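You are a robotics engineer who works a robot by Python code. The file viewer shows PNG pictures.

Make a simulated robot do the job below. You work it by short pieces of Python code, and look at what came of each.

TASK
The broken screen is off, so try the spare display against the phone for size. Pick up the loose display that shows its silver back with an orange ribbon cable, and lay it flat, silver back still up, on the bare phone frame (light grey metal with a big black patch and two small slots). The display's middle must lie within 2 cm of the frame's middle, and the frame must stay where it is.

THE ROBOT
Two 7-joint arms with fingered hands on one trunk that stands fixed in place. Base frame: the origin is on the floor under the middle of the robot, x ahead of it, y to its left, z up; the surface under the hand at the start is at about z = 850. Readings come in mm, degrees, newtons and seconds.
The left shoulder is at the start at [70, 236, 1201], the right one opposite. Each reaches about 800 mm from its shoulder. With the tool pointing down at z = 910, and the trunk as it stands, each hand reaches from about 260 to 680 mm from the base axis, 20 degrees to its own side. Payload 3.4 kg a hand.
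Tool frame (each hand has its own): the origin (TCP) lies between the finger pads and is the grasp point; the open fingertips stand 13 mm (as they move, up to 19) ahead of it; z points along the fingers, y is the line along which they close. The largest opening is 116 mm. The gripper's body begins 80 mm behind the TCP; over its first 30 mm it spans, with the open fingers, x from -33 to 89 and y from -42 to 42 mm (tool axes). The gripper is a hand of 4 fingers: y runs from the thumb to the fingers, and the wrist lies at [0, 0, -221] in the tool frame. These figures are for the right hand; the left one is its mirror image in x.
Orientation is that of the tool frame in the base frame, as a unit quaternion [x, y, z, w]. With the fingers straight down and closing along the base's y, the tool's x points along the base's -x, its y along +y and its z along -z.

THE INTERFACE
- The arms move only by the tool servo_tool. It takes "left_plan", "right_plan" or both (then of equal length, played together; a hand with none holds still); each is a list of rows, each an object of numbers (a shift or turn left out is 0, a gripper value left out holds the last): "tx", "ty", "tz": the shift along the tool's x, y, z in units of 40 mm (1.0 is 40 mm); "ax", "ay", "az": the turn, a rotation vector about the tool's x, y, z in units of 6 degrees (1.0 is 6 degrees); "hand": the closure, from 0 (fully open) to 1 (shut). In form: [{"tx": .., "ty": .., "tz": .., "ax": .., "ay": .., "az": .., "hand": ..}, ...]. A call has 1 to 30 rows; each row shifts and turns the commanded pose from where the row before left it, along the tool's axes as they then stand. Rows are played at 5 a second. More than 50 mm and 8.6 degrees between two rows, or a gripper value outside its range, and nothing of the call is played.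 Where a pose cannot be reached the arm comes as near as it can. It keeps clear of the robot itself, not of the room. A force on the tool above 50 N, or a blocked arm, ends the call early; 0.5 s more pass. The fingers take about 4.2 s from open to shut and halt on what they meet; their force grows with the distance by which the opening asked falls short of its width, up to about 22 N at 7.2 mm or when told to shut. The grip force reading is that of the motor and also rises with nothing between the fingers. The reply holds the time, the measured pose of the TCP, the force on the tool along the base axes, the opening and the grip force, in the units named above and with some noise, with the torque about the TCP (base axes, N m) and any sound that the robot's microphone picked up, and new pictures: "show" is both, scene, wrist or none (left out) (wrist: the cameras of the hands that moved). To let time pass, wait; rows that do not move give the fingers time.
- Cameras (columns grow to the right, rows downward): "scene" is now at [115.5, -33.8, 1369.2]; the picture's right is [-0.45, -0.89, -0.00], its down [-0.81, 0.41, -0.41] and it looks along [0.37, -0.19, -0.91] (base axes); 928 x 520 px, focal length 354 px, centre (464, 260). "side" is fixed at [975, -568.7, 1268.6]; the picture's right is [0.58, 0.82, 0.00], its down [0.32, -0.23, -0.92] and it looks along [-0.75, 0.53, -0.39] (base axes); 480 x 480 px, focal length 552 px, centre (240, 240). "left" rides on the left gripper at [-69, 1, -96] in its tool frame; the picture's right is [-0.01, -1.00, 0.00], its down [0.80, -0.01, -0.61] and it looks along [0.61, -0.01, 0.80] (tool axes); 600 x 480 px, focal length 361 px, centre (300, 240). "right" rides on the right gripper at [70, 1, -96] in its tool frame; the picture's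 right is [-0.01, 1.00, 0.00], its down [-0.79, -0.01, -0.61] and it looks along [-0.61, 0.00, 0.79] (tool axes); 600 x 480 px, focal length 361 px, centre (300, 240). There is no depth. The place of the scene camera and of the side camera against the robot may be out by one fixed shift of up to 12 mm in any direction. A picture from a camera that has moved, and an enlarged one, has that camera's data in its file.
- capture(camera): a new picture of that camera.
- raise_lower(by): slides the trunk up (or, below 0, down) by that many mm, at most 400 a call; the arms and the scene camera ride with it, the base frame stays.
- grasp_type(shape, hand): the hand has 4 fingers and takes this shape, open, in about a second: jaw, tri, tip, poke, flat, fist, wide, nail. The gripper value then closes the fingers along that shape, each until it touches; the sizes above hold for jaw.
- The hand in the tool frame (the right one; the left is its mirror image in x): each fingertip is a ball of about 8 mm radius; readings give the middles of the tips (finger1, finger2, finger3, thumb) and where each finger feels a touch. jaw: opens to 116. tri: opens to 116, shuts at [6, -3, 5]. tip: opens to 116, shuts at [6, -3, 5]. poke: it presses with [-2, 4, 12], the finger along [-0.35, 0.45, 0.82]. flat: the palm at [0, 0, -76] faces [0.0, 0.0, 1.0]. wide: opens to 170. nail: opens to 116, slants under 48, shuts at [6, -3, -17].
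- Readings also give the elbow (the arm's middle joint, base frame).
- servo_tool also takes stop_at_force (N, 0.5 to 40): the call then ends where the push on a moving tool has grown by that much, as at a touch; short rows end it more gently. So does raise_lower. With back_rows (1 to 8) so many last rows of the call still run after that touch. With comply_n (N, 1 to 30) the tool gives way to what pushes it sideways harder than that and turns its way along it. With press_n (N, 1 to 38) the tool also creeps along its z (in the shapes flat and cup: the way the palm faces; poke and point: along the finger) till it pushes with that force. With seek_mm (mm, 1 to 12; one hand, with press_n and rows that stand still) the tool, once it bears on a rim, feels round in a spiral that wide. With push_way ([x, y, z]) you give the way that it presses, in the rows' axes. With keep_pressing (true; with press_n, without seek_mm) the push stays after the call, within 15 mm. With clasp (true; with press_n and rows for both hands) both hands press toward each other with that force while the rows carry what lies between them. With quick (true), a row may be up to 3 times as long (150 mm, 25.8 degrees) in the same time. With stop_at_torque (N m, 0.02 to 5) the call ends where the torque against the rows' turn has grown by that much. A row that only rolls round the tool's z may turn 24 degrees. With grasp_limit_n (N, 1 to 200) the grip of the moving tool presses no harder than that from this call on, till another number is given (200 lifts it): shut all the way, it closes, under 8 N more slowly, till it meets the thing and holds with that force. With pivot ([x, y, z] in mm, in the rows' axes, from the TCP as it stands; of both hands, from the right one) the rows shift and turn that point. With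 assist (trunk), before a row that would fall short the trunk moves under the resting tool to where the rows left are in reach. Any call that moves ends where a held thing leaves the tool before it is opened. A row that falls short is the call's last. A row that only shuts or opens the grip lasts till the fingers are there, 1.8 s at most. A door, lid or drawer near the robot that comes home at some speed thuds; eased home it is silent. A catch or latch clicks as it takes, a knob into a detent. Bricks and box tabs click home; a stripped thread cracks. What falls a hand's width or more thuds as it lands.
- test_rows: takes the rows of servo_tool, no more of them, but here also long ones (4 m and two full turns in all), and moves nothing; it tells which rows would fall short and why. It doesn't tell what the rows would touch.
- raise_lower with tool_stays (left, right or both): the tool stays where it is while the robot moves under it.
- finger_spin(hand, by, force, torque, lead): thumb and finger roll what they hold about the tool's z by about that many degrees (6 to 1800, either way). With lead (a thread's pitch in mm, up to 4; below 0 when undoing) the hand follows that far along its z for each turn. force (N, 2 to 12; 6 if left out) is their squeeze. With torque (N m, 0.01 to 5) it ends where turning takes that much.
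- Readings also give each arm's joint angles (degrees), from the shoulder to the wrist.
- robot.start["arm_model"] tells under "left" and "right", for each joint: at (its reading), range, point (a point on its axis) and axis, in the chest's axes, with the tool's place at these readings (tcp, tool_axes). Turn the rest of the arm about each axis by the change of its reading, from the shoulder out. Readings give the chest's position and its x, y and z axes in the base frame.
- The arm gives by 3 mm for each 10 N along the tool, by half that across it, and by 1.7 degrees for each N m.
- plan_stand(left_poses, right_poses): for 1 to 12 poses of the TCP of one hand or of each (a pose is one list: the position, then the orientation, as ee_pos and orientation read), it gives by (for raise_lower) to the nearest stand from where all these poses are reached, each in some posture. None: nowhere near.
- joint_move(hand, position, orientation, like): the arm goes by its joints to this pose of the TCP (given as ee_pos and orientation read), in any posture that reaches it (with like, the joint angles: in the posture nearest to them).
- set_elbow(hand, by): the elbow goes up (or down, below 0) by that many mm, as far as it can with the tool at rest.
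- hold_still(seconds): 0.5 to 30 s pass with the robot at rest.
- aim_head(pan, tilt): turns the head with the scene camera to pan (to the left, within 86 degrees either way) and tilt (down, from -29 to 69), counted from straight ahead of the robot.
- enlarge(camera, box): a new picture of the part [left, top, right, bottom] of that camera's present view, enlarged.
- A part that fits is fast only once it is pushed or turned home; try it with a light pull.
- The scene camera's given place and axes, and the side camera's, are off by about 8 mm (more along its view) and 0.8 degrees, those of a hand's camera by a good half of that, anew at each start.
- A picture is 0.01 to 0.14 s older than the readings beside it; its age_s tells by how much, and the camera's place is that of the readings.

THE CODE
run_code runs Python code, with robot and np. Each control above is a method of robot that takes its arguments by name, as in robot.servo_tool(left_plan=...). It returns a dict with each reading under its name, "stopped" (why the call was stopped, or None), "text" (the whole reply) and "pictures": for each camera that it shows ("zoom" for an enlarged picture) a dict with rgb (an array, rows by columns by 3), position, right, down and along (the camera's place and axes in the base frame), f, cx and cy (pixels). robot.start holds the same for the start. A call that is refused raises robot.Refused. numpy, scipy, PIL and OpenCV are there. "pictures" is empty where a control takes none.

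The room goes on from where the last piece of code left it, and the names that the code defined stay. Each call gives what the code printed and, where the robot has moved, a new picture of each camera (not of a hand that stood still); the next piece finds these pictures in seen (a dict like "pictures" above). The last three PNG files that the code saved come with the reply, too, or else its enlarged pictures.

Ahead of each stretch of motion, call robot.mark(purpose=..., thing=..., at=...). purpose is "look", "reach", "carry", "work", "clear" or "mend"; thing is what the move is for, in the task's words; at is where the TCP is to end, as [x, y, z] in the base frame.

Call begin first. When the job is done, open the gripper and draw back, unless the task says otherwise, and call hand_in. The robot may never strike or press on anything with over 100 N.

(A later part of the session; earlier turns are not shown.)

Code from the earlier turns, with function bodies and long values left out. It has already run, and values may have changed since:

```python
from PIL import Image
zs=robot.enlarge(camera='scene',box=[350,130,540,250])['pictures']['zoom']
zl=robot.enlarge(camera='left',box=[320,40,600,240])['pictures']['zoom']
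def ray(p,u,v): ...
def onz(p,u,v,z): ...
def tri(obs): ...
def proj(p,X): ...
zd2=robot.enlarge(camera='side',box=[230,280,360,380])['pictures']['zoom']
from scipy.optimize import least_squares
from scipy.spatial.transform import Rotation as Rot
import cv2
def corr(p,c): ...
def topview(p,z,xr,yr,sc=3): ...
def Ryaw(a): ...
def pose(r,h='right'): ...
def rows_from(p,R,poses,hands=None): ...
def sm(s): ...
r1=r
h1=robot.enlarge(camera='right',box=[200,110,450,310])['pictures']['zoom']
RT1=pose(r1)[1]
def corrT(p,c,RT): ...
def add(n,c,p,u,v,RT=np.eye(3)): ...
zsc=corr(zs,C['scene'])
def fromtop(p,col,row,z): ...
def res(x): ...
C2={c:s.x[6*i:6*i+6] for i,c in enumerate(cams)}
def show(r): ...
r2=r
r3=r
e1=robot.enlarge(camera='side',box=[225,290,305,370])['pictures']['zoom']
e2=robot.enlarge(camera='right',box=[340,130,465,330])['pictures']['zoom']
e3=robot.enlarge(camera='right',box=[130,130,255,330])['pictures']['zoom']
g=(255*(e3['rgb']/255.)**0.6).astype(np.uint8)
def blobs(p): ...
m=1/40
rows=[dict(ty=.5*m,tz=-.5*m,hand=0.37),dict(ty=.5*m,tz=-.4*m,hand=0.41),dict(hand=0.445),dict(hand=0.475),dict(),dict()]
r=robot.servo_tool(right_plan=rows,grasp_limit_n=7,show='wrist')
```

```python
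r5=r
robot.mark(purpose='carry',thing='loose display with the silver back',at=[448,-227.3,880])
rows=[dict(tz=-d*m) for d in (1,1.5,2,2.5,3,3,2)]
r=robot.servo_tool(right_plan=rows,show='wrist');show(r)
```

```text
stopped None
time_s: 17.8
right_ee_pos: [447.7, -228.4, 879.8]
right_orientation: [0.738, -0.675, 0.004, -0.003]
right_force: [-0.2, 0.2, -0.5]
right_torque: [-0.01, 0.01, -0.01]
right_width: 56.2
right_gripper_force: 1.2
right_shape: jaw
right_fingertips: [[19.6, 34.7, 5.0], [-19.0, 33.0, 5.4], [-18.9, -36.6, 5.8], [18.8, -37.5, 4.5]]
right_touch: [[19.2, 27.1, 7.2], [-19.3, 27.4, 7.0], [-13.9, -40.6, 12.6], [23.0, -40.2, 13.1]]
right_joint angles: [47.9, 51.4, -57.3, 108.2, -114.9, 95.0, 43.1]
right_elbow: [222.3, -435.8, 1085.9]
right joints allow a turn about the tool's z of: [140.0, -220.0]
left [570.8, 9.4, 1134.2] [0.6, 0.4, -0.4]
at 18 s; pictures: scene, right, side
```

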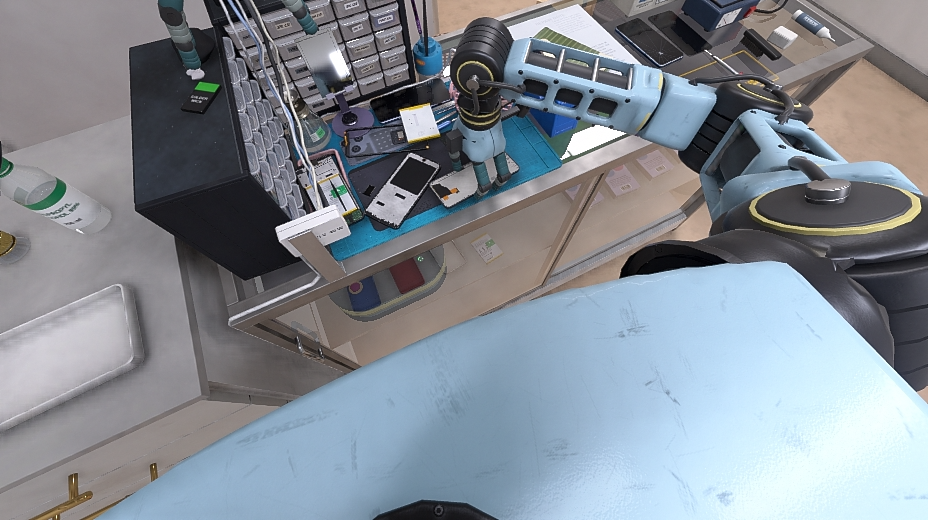

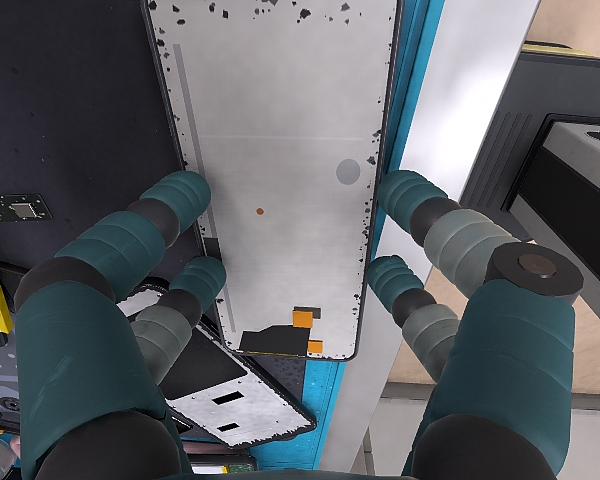

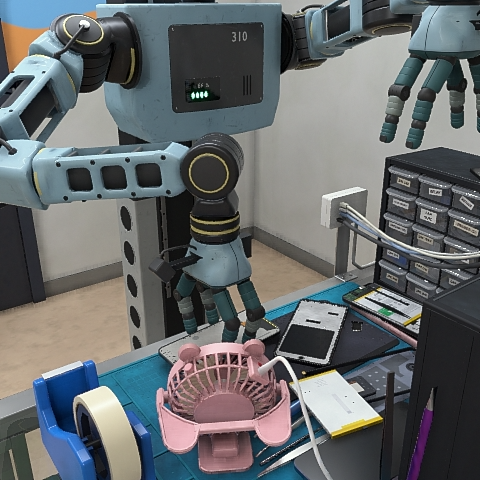

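```python
r6=r
g0=robot.capture(camera='right');print(g0.get('time_s'))
g1=robot.enlarge(camera='right',box=[130,120,450,376])['pictures']['zoom']
Image.fromarray(g1['rgb']).resize((1200,960),Image.LANCZOS).save('g1.png')
g2=robot.enlarge(camera='scene',box=[400,130,545,220])['pictures']['zoom']
Image.fromarray(g2['rgb']).save('g2.png')
g3=robot.enlarge(camera='side',box=[150,270,310,390])['pictures']['zoom']
Image.fromarray(g3['rgb']).resize((960,960),Image.LANCZOS).save('g3.png')
print(blobs(r6['pictures']['right']),blobs(seen['right']),blobs(g0['pictures']['right']),sep='\n')
for n,z in (('g1',g1),('g2',g2),('g3',g3)):
    print(n,{a:(np.round(b,4).tolist() if a!='rgb' else b.shape) for a,b in z.items()})
```

```text
None
[([260.2, 211.6], 20), ([303.0, 319.3], 330), ([315.4, 347.0], 175)]
[([260.1, 211.5], 21), ([303.0, 319.3], 330), ([315.4, 347.0], 175)]
[([260.0, 211.4], 15), ([303.0, 319.3], 324), ([315.4, 347.0], 174)]
g1 {'position': [452.6, -296.9, 974.8], 'right': [-0.9969, -0.0787, -0.0089], 'down': [-0.068, 0.7934, 0.6049], 'along': [-0.0405, 0.6036, -0.7962], 'f': 676.9, 'cx': 318.8, 'cy': 225.0, 'age_s': 0.04, 'rgb': (480, 600, 3)}
g2 {'position': [116.2, -33.1, 1369.4], 'right': [-0.4546, -0.8907, 0.0005], 'down': [-0.8125, 0.4145, -0.4099], 'along': [0.3649, -0.1867, -0.9121], 'f': 2042.5, 'cx': 414.9, 'cy': 751.1, 'age_s': 0.047, 'rgb': (520, 928, 3)}
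g3 {'position': [975.0, -568.7, 1268.6], 'right': [0.5789, 0.8154, 0.0], 'down': [0.3204, -0.2275, -0.9196], 'along': [-0.7498, 0.5323, -0.393], 'f': 1655.1, 'cx': 270.0, 'cy': -30.0, 'age_s': 0.113, 'rgb': (480, 480, 3)}
at 18 s; pictures: g1.png, g2.png, g3.png
```

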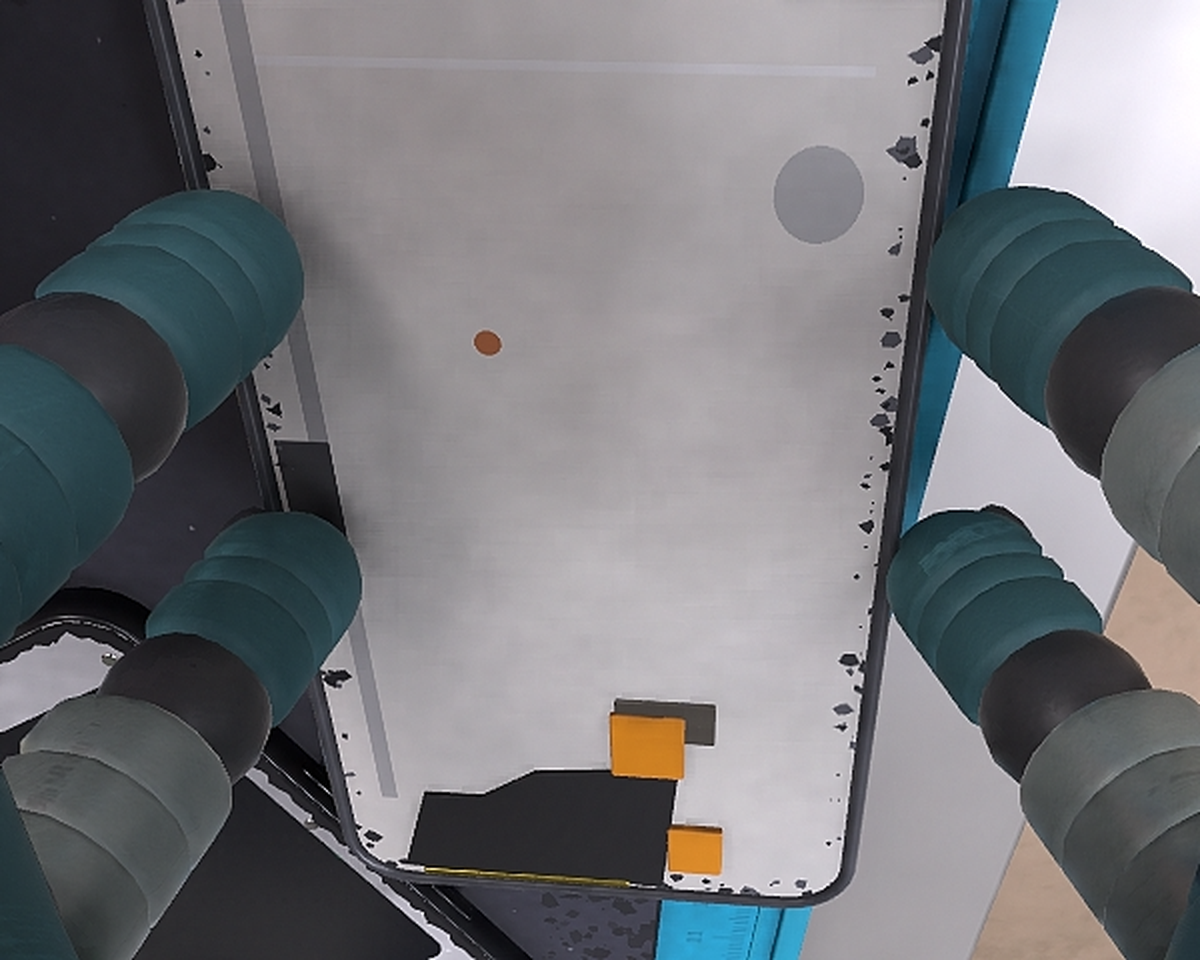

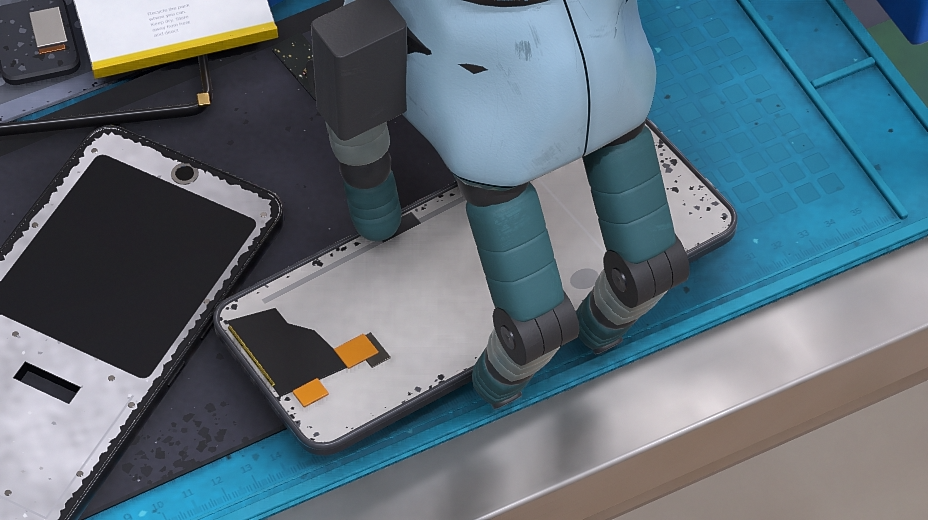

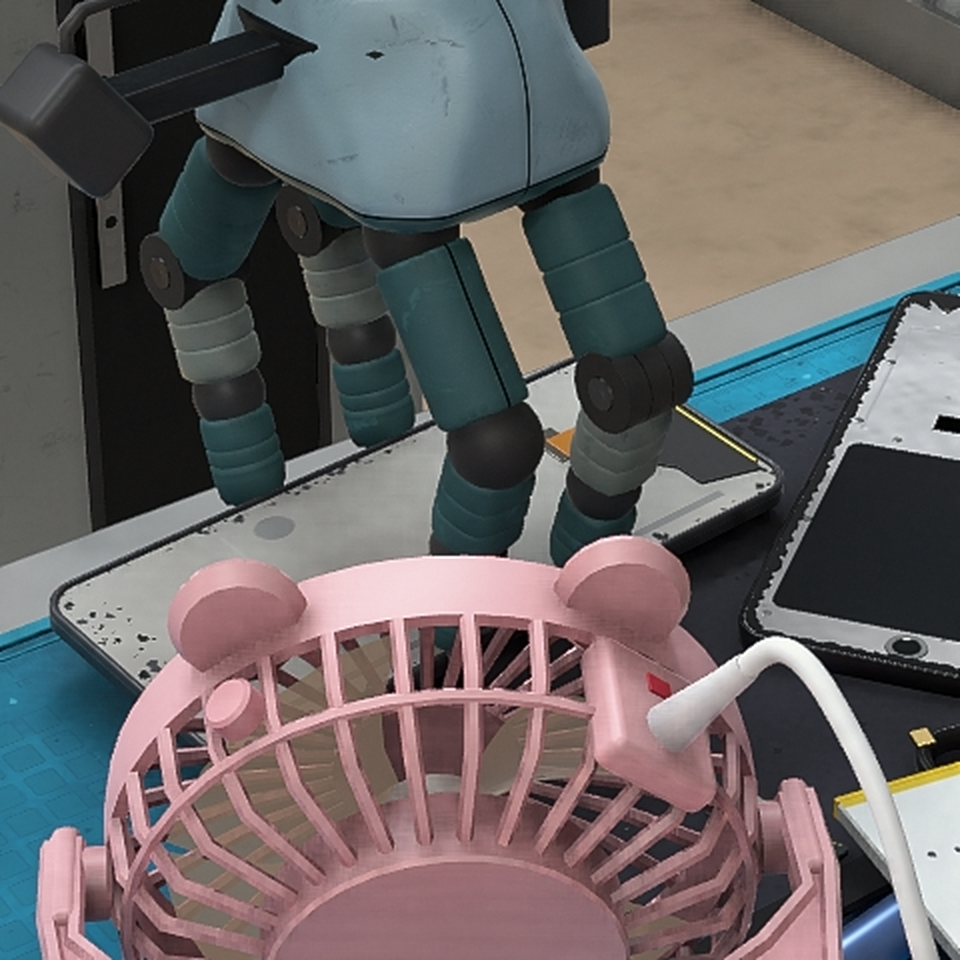

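```python
h1c=corrT(h1,C2['right'],RT1)
A=[(285,402),(353,821),(478,785),(313,829),(680,690),(346,918),(573,917),(905,50),(466,278),(817,100.5),(604,745.5),(648,870)]
B=[(329,442),(426,794),(536,770),(390,796),(716,705),(426,870),(629,883),(905,152),(488,343),(819,194),(647,747),(695,851)]
Dc=np.array([451.0,-227.5,858.1]);RD=Ryaw(94.75)
M=np.array([RD.T@(onz(h1c,a/2,b/2,858.15)-Dc) for a,b in A])   # features in the display's own axes
def fit_display(pic,rr,B,M,sc=2):
    p,R=pose(rr);pc=corrT(pic,C2['right'],R)
    def f(x):
        Q=Rot.from_rotvec(np.radians(x[3:])).as_matrix()
        return np.concatenate([proj(pc,p+R@(x[:3]+Q@mm))-np.array(b)/sc for mm,b in zip(M,B)])
    s=least_squares(f,[0,-5,9,0,0,0]);return s.x,np.abs(s.fun).max()
# the enlargement, set at the camera place that belongs to the readings
def same_place(z,ref):
    q=dict(z)
    for k in('position','right','down','along'):q[k]=ref[k]
    return q
xd,e=fit_display(same_place(g1,r6['pictures']['right']),r6,B,M);print('in tool',np.round(xd,2),e)
p,R=pose(r6);QD=Rot.from_rotvec(np.radians(xd[3:])).as_matrix()
for a in(-80,80):
    for b in(-34,34):print('bottom corner',np.round(p+R@(xd[:3]+QD@[a,b,4.6]),1))
# frame's middle in the new fit
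zsc2=corr(zs,C2['scene'])
E=[onz(zsc2,*fromtop(zsc,c,rw,863.2),858.3) for c,rw in[(80,427),(540,110),(240,668),(700,348),(65,470),(200,662),(575,115),(708,305)]]
Fc=np.mean(E,0);d=(E[1]-E[0])+(E[3]-E[2]);Fyaw=np.degrees(np.arctan2(d[1],d[0]))+180;print('frame',Fc,Fyaw)
RP=Ryaw(Fyaw)@QD.T;PP=np.array([Fc[0],Fc[1],858.5+4.6])-RP@xd[:3];print('place TCP',PP,'wrist',PP+RP@[0,0,-221])
for t in r6['right_fingertips']:print('tip',np.round(PP+RP@t,1))
lp,lR=pose(r6,'left')
for t in r6['left_fingertips']:print('left tip',np.round(lp+lR@t,1),np.linalg.norm(lp+lR@t-(PP+[0,0,10]+RP@[0,0,-221])))
```

```text
in tool [ 0.07 -7.07 12.75 -5.2   0.2  -0.65] 0.6702658482562356
bottom corner [ 480.2 -144.9  859.4]
bottom corner [ 412.8 -151.7  864.9]
bottom corner [ 496.3 -304.1  860.2]
bottom corner [ 428.8 -310.9  865.7]
frame [ 495.72268938 -104.32935711  858.3       ] 124.74556103471801
place TCP [ 488.92231094 -108.90803575  875.15719592] wrist [ 472.81342115 -120.85806523 1095.24513395]
tip [ 471.7 -144.2  867. ]
tip [ 451.4 -111.3  866.9]
tip [508.9 -72.5 872.8]
tip [ 530.7 -103.3  874. ]
left tip [ 589.3   75.6 1129.5] 229.68718942090155
left tip [ 551.8   76.7 1128.6] 213.99317699356962
left tip [ 552.2  -56.1 1128.7] 105.10032149787372
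left tip [ 590.1  -56.3 1129.5] 136.08980487533537
at 18 s; pictures: none, as the robot has not moved
```

```python
p,R=pose(r6)
rv=Rot.from_matrix(Ryaw(94.75).T@R@QD).as_rotvec()   # the display's present lean
c0=p+R@xd[:3];c1=np.array([Fc[0],Fc[1],863.1+8])
N=22;poses=[]
for i in range(1,N+1):
    s=i/N
    a=sm(np.clip((s-0.15)/0.85,0,1))
    z=c0[2]+(880-c0[2])*sm(min(1,s/0.3))+(c1[2]-880)*sm(np.clip((s-0.65)/0.35,0,1))
    c=np.array([*(c0[:2]+(c1[:2]-c0[:2])*a),z])
    Q=Ryaw(94.75+(Fyaw-94.75)*a)@Rot.from_rotvec(rv*(1-sm(min(1,s/0.6)))).as_matrix()@QD.T
    poses.append((c-Q@xd[:3],Q))
rows=rows_from(p,R,poses)
t=robot.test_rows(right_plan=rows);print(t['text'])
assert t['text'].startswith('every row')
robot.mark(purpose='carry',thing='loose display onto the bare phone frame',at=np.round(poses[-1][0],1).tolist())
r=robot.servo_tool(right_plan=rows,show='wrist');show(r);print(blobs(r['pictures']['right']))
```

```text
every row is in reach
right fingertips at the last pose, as now bent (base frame): [[472.0, -143.0, 874.0], [451.0, -111.0, 874.0], [510.0, -72.0, 880.0], [531.0, -103.0, 880.0]]
stopped stopped in row 22 (right hand): the held thing left the tool; the commanded pose is now the measured one
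time_s: 22.8
right_ee_pos: [488.7, -106.7, 883.1]
right_orientation: [0.882, -0.469, 0.021, -0.041]
right_force: [0.0, -0.3, -0.1]
right_torque: [0.02, 0.01, 0.0]
right_width: 59.9
right_gripper_force: 0.0
right_shape: jaw
right_fingertips: [[18.9, 38.0, 4.8], [-19.0, 37.3, 4.6], [-18.4, -38.5, 4.6], [18.8, -37.5, 5.5]]
right_joint angles: [56.3, 31.7, -65.0, 96.7, -119.6, 93.2, 22.5]
right_elbow: [281.3, -359.1, 1074.1]
right joints allow a turn about the tool's z of: [170.0, -200.0]
stopped in row 22 (right hand): the held thing left the tool; the commanded pose is now the measured one
left [570.8, 9.8, 1134.2] [0.3, 0.2, -0.4]
[([260.4, 196.1], 15), ([302.5, 303.5], 320), ([315.1, 331.9], 166)]
at 23 s; pictures: scene, right, side
```

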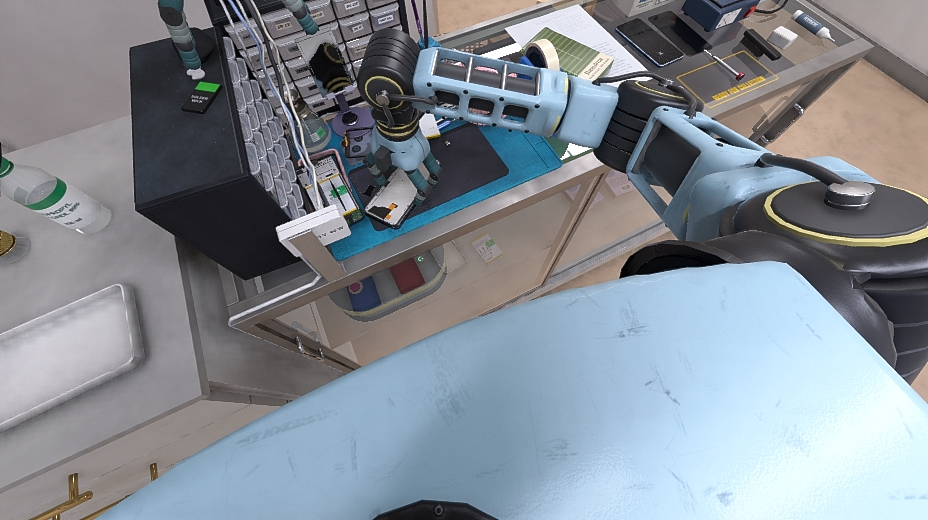

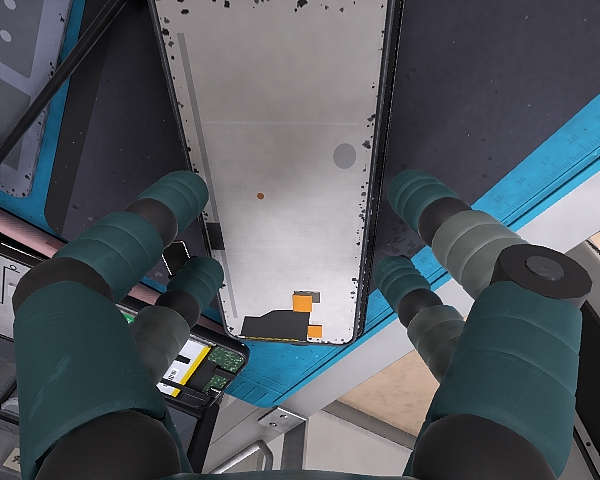

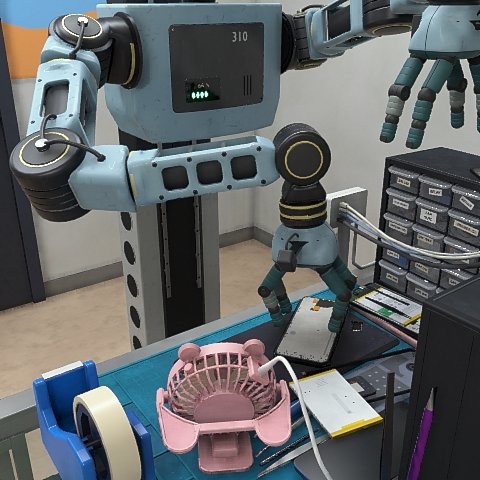

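```python
r7=r
k1=robot.enlarge(camera='right',box=[130,110,450,366])['pictures']['zoom']
Image.fromarray(k1['rgb']).resize((1200,960),Image.LANCZOS).save('k1.png')
k2=robot.enlarge(camera='scene',box=[350,130,540,250])['pictures']['zoom']
Image.fromarray(k2['rgb']).save('k2.png')
k3=robot.enlarge(camera='side',box=[230,280,360,380])['pictures']['zoom']
Image.fromarray(k3['rgb']).resize((960,960),Image.LANCZOS).save('k3.png')
```

```text
at 23 s; pictures: k1.png, k2.png, k3.png
```

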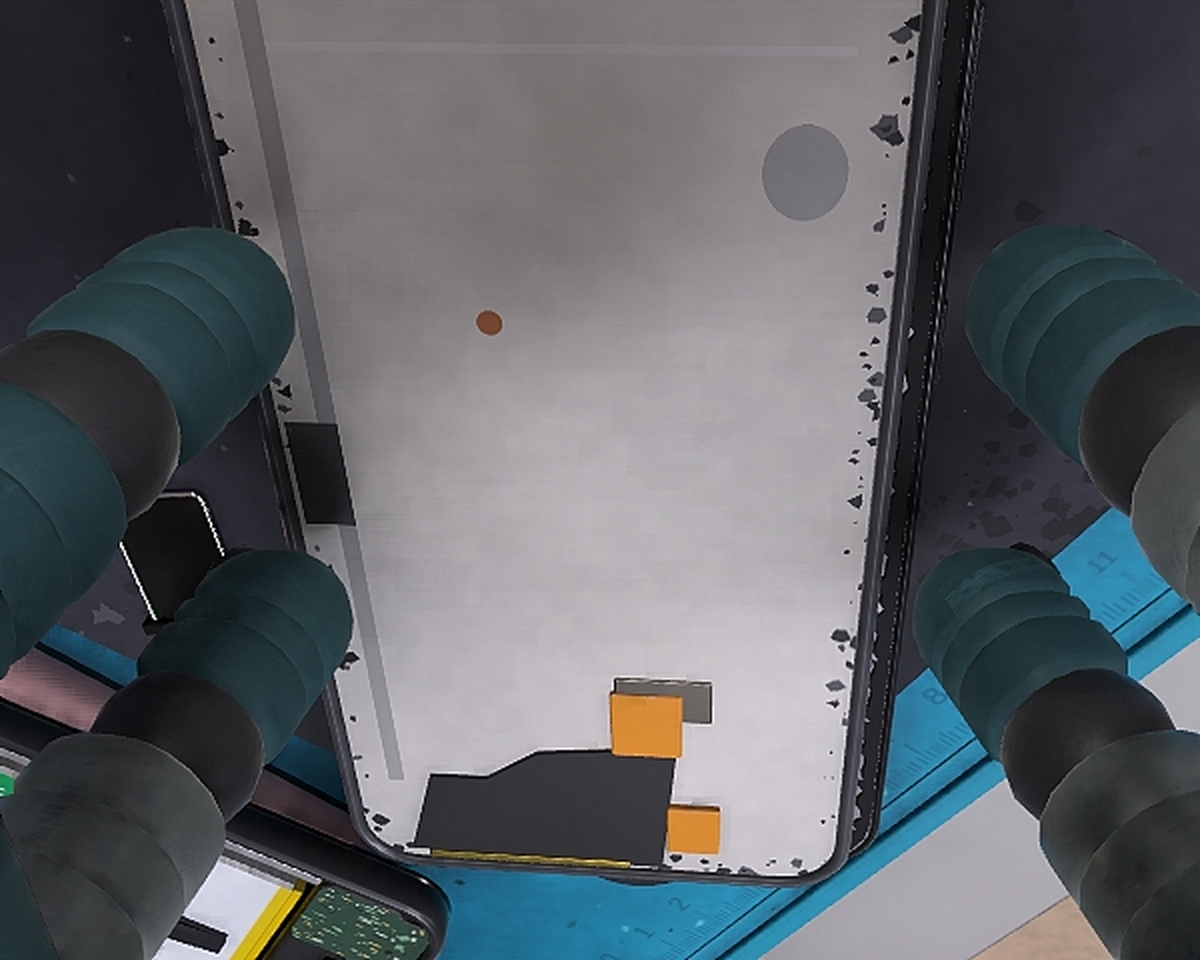

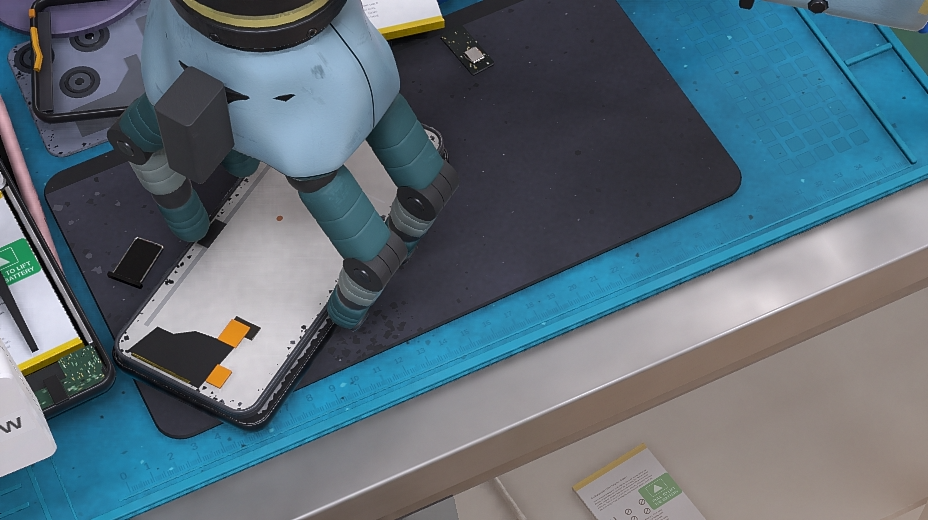

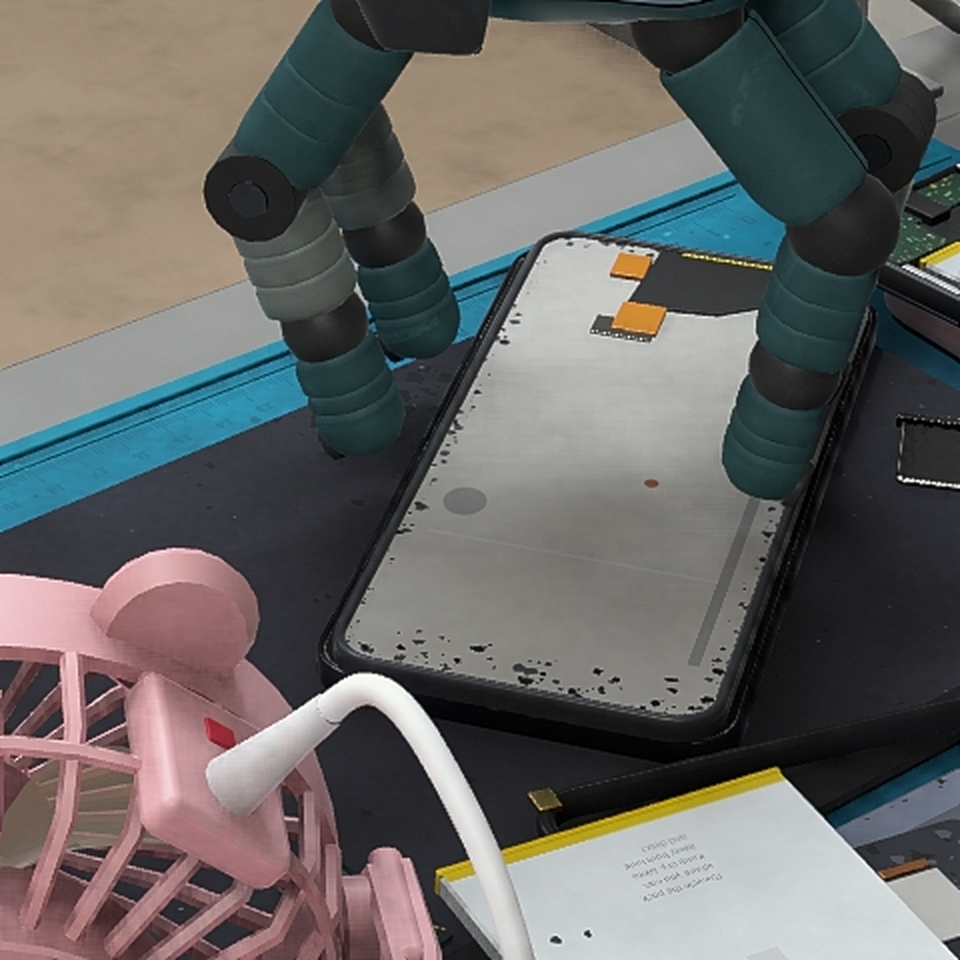

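```python
p,R=pose(r7)
T=np.array([425,-235,1000.]);RTg=Ryaw(Fyaw);rv=Rot.from_matrix(R.T@RTg).as_rotvec()
N=13;poses=[];hs=[]
for i in range(1,N+1):
    s=i/N;a=sm(np.clip((s-0.15)/0.85,0,1))
    poses.append((np.array([*(p[:2]+(T[:2]-p[:2])*a),p[2]+(T[2]-p[2])*sm(s)]),R@Rot.from_rotvec(rv*a).as_matrix()));hs.append(max(0,0.475*(1-i/11)))
rows=rows_from(p,R,poses,hs)
t=robot.test_rows(right_plan=rows);print(t['text']);assert t['text'].startswith('every row')
robot.mark(purpose='clear',thing='display on the phone frame',at=T.tolist())
r=robot.servo_tool(right_plan=rows);show(r)
f1=robot.enlarge(camera='scene',box=[350,130,540,250])['pictures']['zoom']
f2=robot.enlarge(camera='left',box=[320,40,600,240])['pictures']['zoom']
f3=robot.enlarge(camera='side',box=[230,280,360,380])['pictures']['zoom']
Image.fromarray(np.vstack([zs['rgb'],f1['rgb']])).save('f1.png')
Image.fromarray(np.hstack([zl['rgb'],f2['rgb']])).save('f2.png')
Image.fromarray(np.hstack([zd2['rgb'],f3['rgb']])).save('f3.png')
```

```text
every row is in reach
right fingertips at the last pose, as now bent (base frame): [[405.0, -274.0, 995.0], [384.0, -242.0, 995.0], [446.0, -199.0, 995.0], [468.0, -230.0, 995.0]]
stopped None
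time_s: 26.0
right_ee_pos: [426.6, -236.5, 999.0]
right_orientation: [0.886, -0.463, 0.001, -0.001]
right_force: [0.2, -0.1, -0.1]
right_torque: [0.04, 0.02, 0.02]
right_width: 115.7
right_gripper_force: 0.2
right_shape: jaw
right_fingertips: [[18.5, 66.2, 5.2], [-19.2, 67.1, 4.8], [-18.9, -66.7, 5.6], [18.8, -65.6, 4.8]]
right_joint angles: [66.4, 58.5, -59.0, 116.6, -96.6, 104.5, 19.0]
right_elbow: [226.9, -453.3, 1148.4]
right joints allow a turn about the tool's z of: [150.0, -190.0]
left [570.7, 9.5, 1134.1] [-0.4, 0.9, -0.4]
at 26 s; pictures: scene, right, side, f1.png, f2.png, f3.png
```

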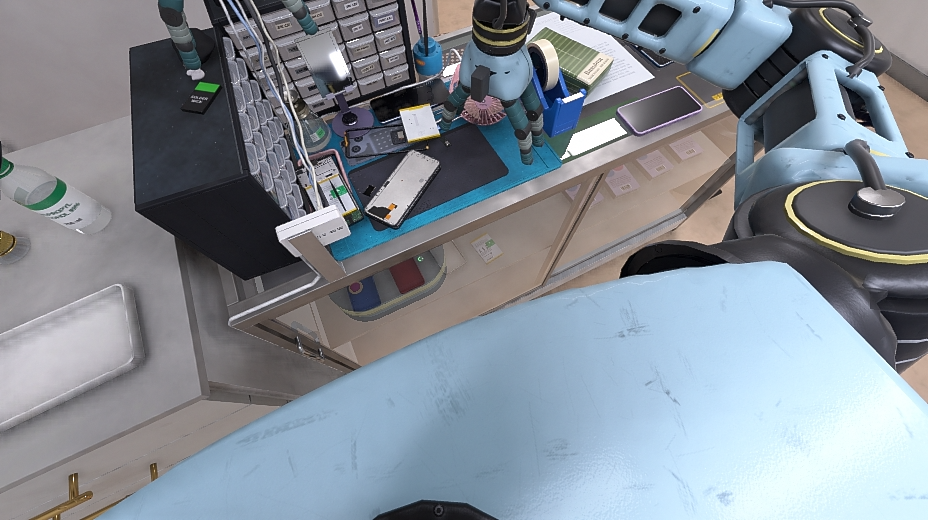

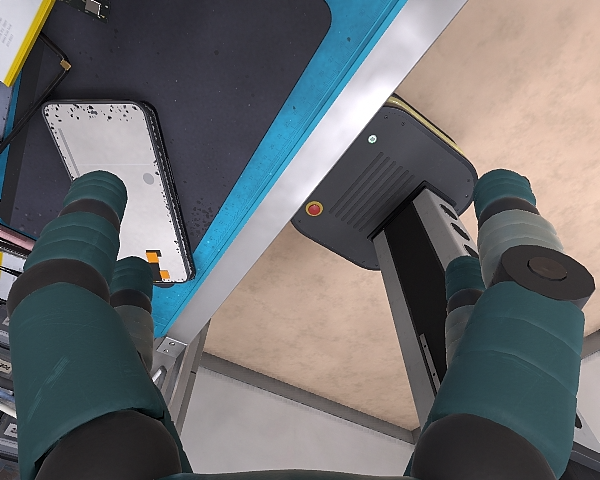

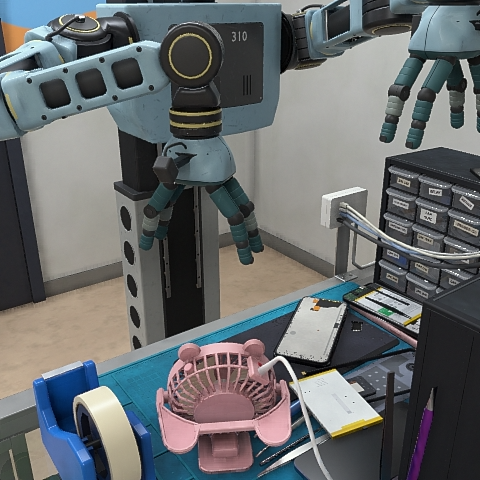

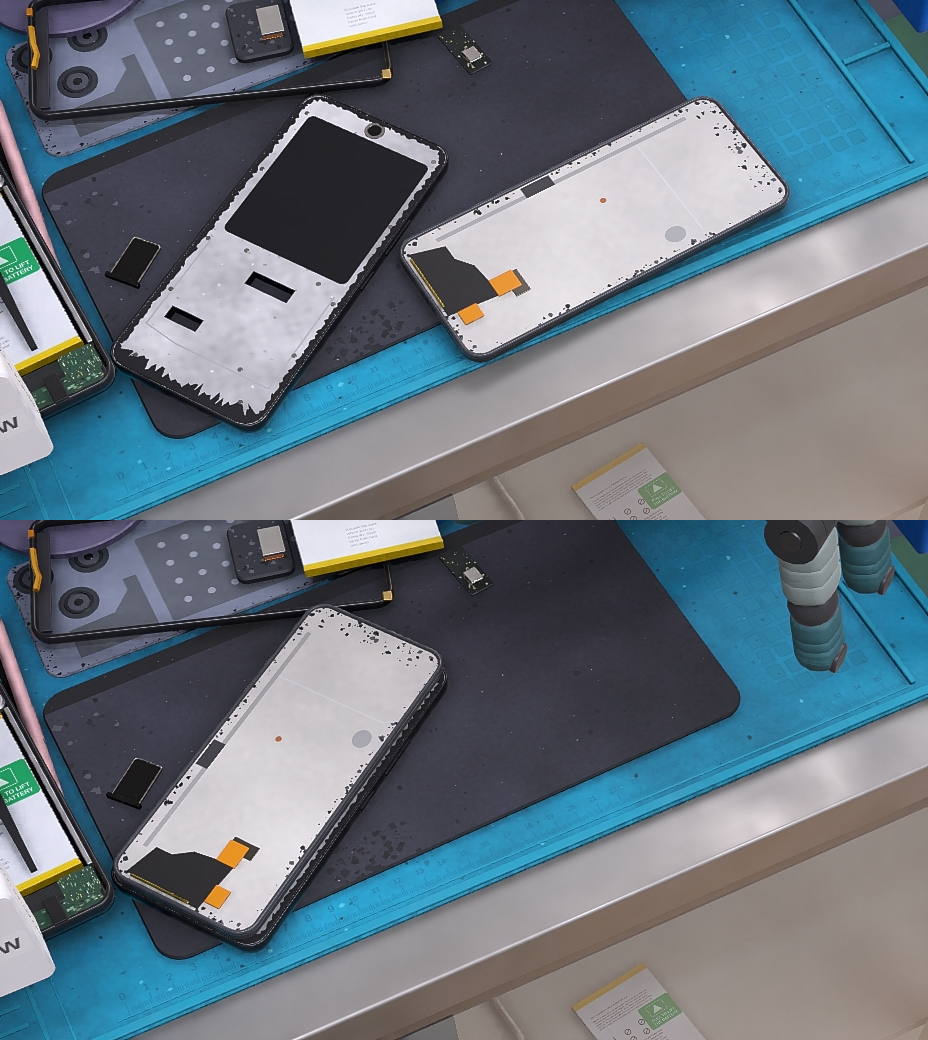

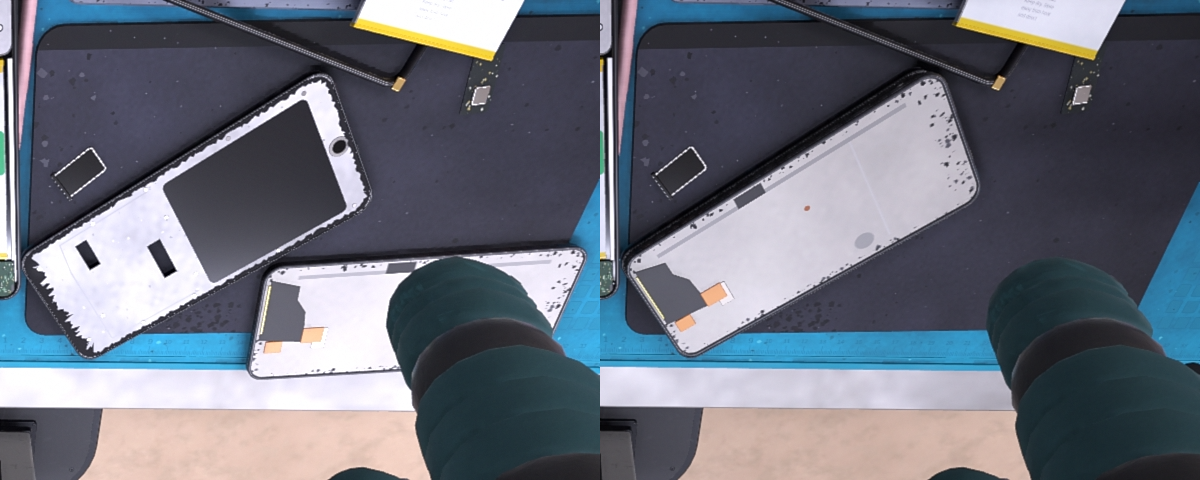

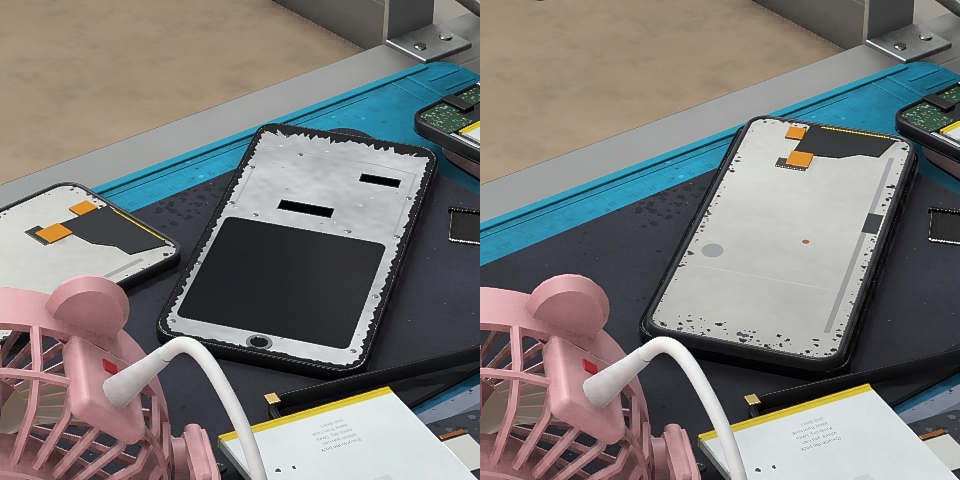

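```python
a=corr(zs,C2['scene']);b=corr(zl,C2['left']);c=corr(zd2,C2['side'])
F={'dot':((278,218),(206.5,209),(325.5,241.5)),'gc':((361,218),(263,241.5),(232.5,250)),'ob':((232.5,331.5),(113.5,295),(320,158.5)),'os':((217,375.5),(84.5,323.5),(315.5,132.5))}
X=np.array([tri([(a,*v[0]),(b,*v[1]),(c,*v[2])])[0] for v in F.values()]);print(X)
Mm=M[-4:];Q,_=Rot.align_vectors(X-X.mean(0),Mm-Mm.mean(0));cen=X.mean(0)-Q.apply(Mm.mean(0))
print('display middle',cen,'frame middle',Fc,'offset',np.linalg.norm(cen[:2]-Fc[:2]),'tilt',np.degrees(np.arccos(-Q.apply([0,0,1])[2])))
```

```text
[[ 509.3 -106.7  862.9]
 [ 493.5 -137.7  862.8]
 [ 464.7  -68.3  863.8]
 [ 448.2  -55.3  863.6]]
display middle [ 498.56967271 -104.74662085  862.99719072] frame middle [ 495.72268938 -104.32935711  858.3       ] offset 2.87739867807465 tilt 0.6003538966658811
at 26 s; pictures: none, as the robot has not moved
```

Request:
hand_in()

```text
Handed in.
```

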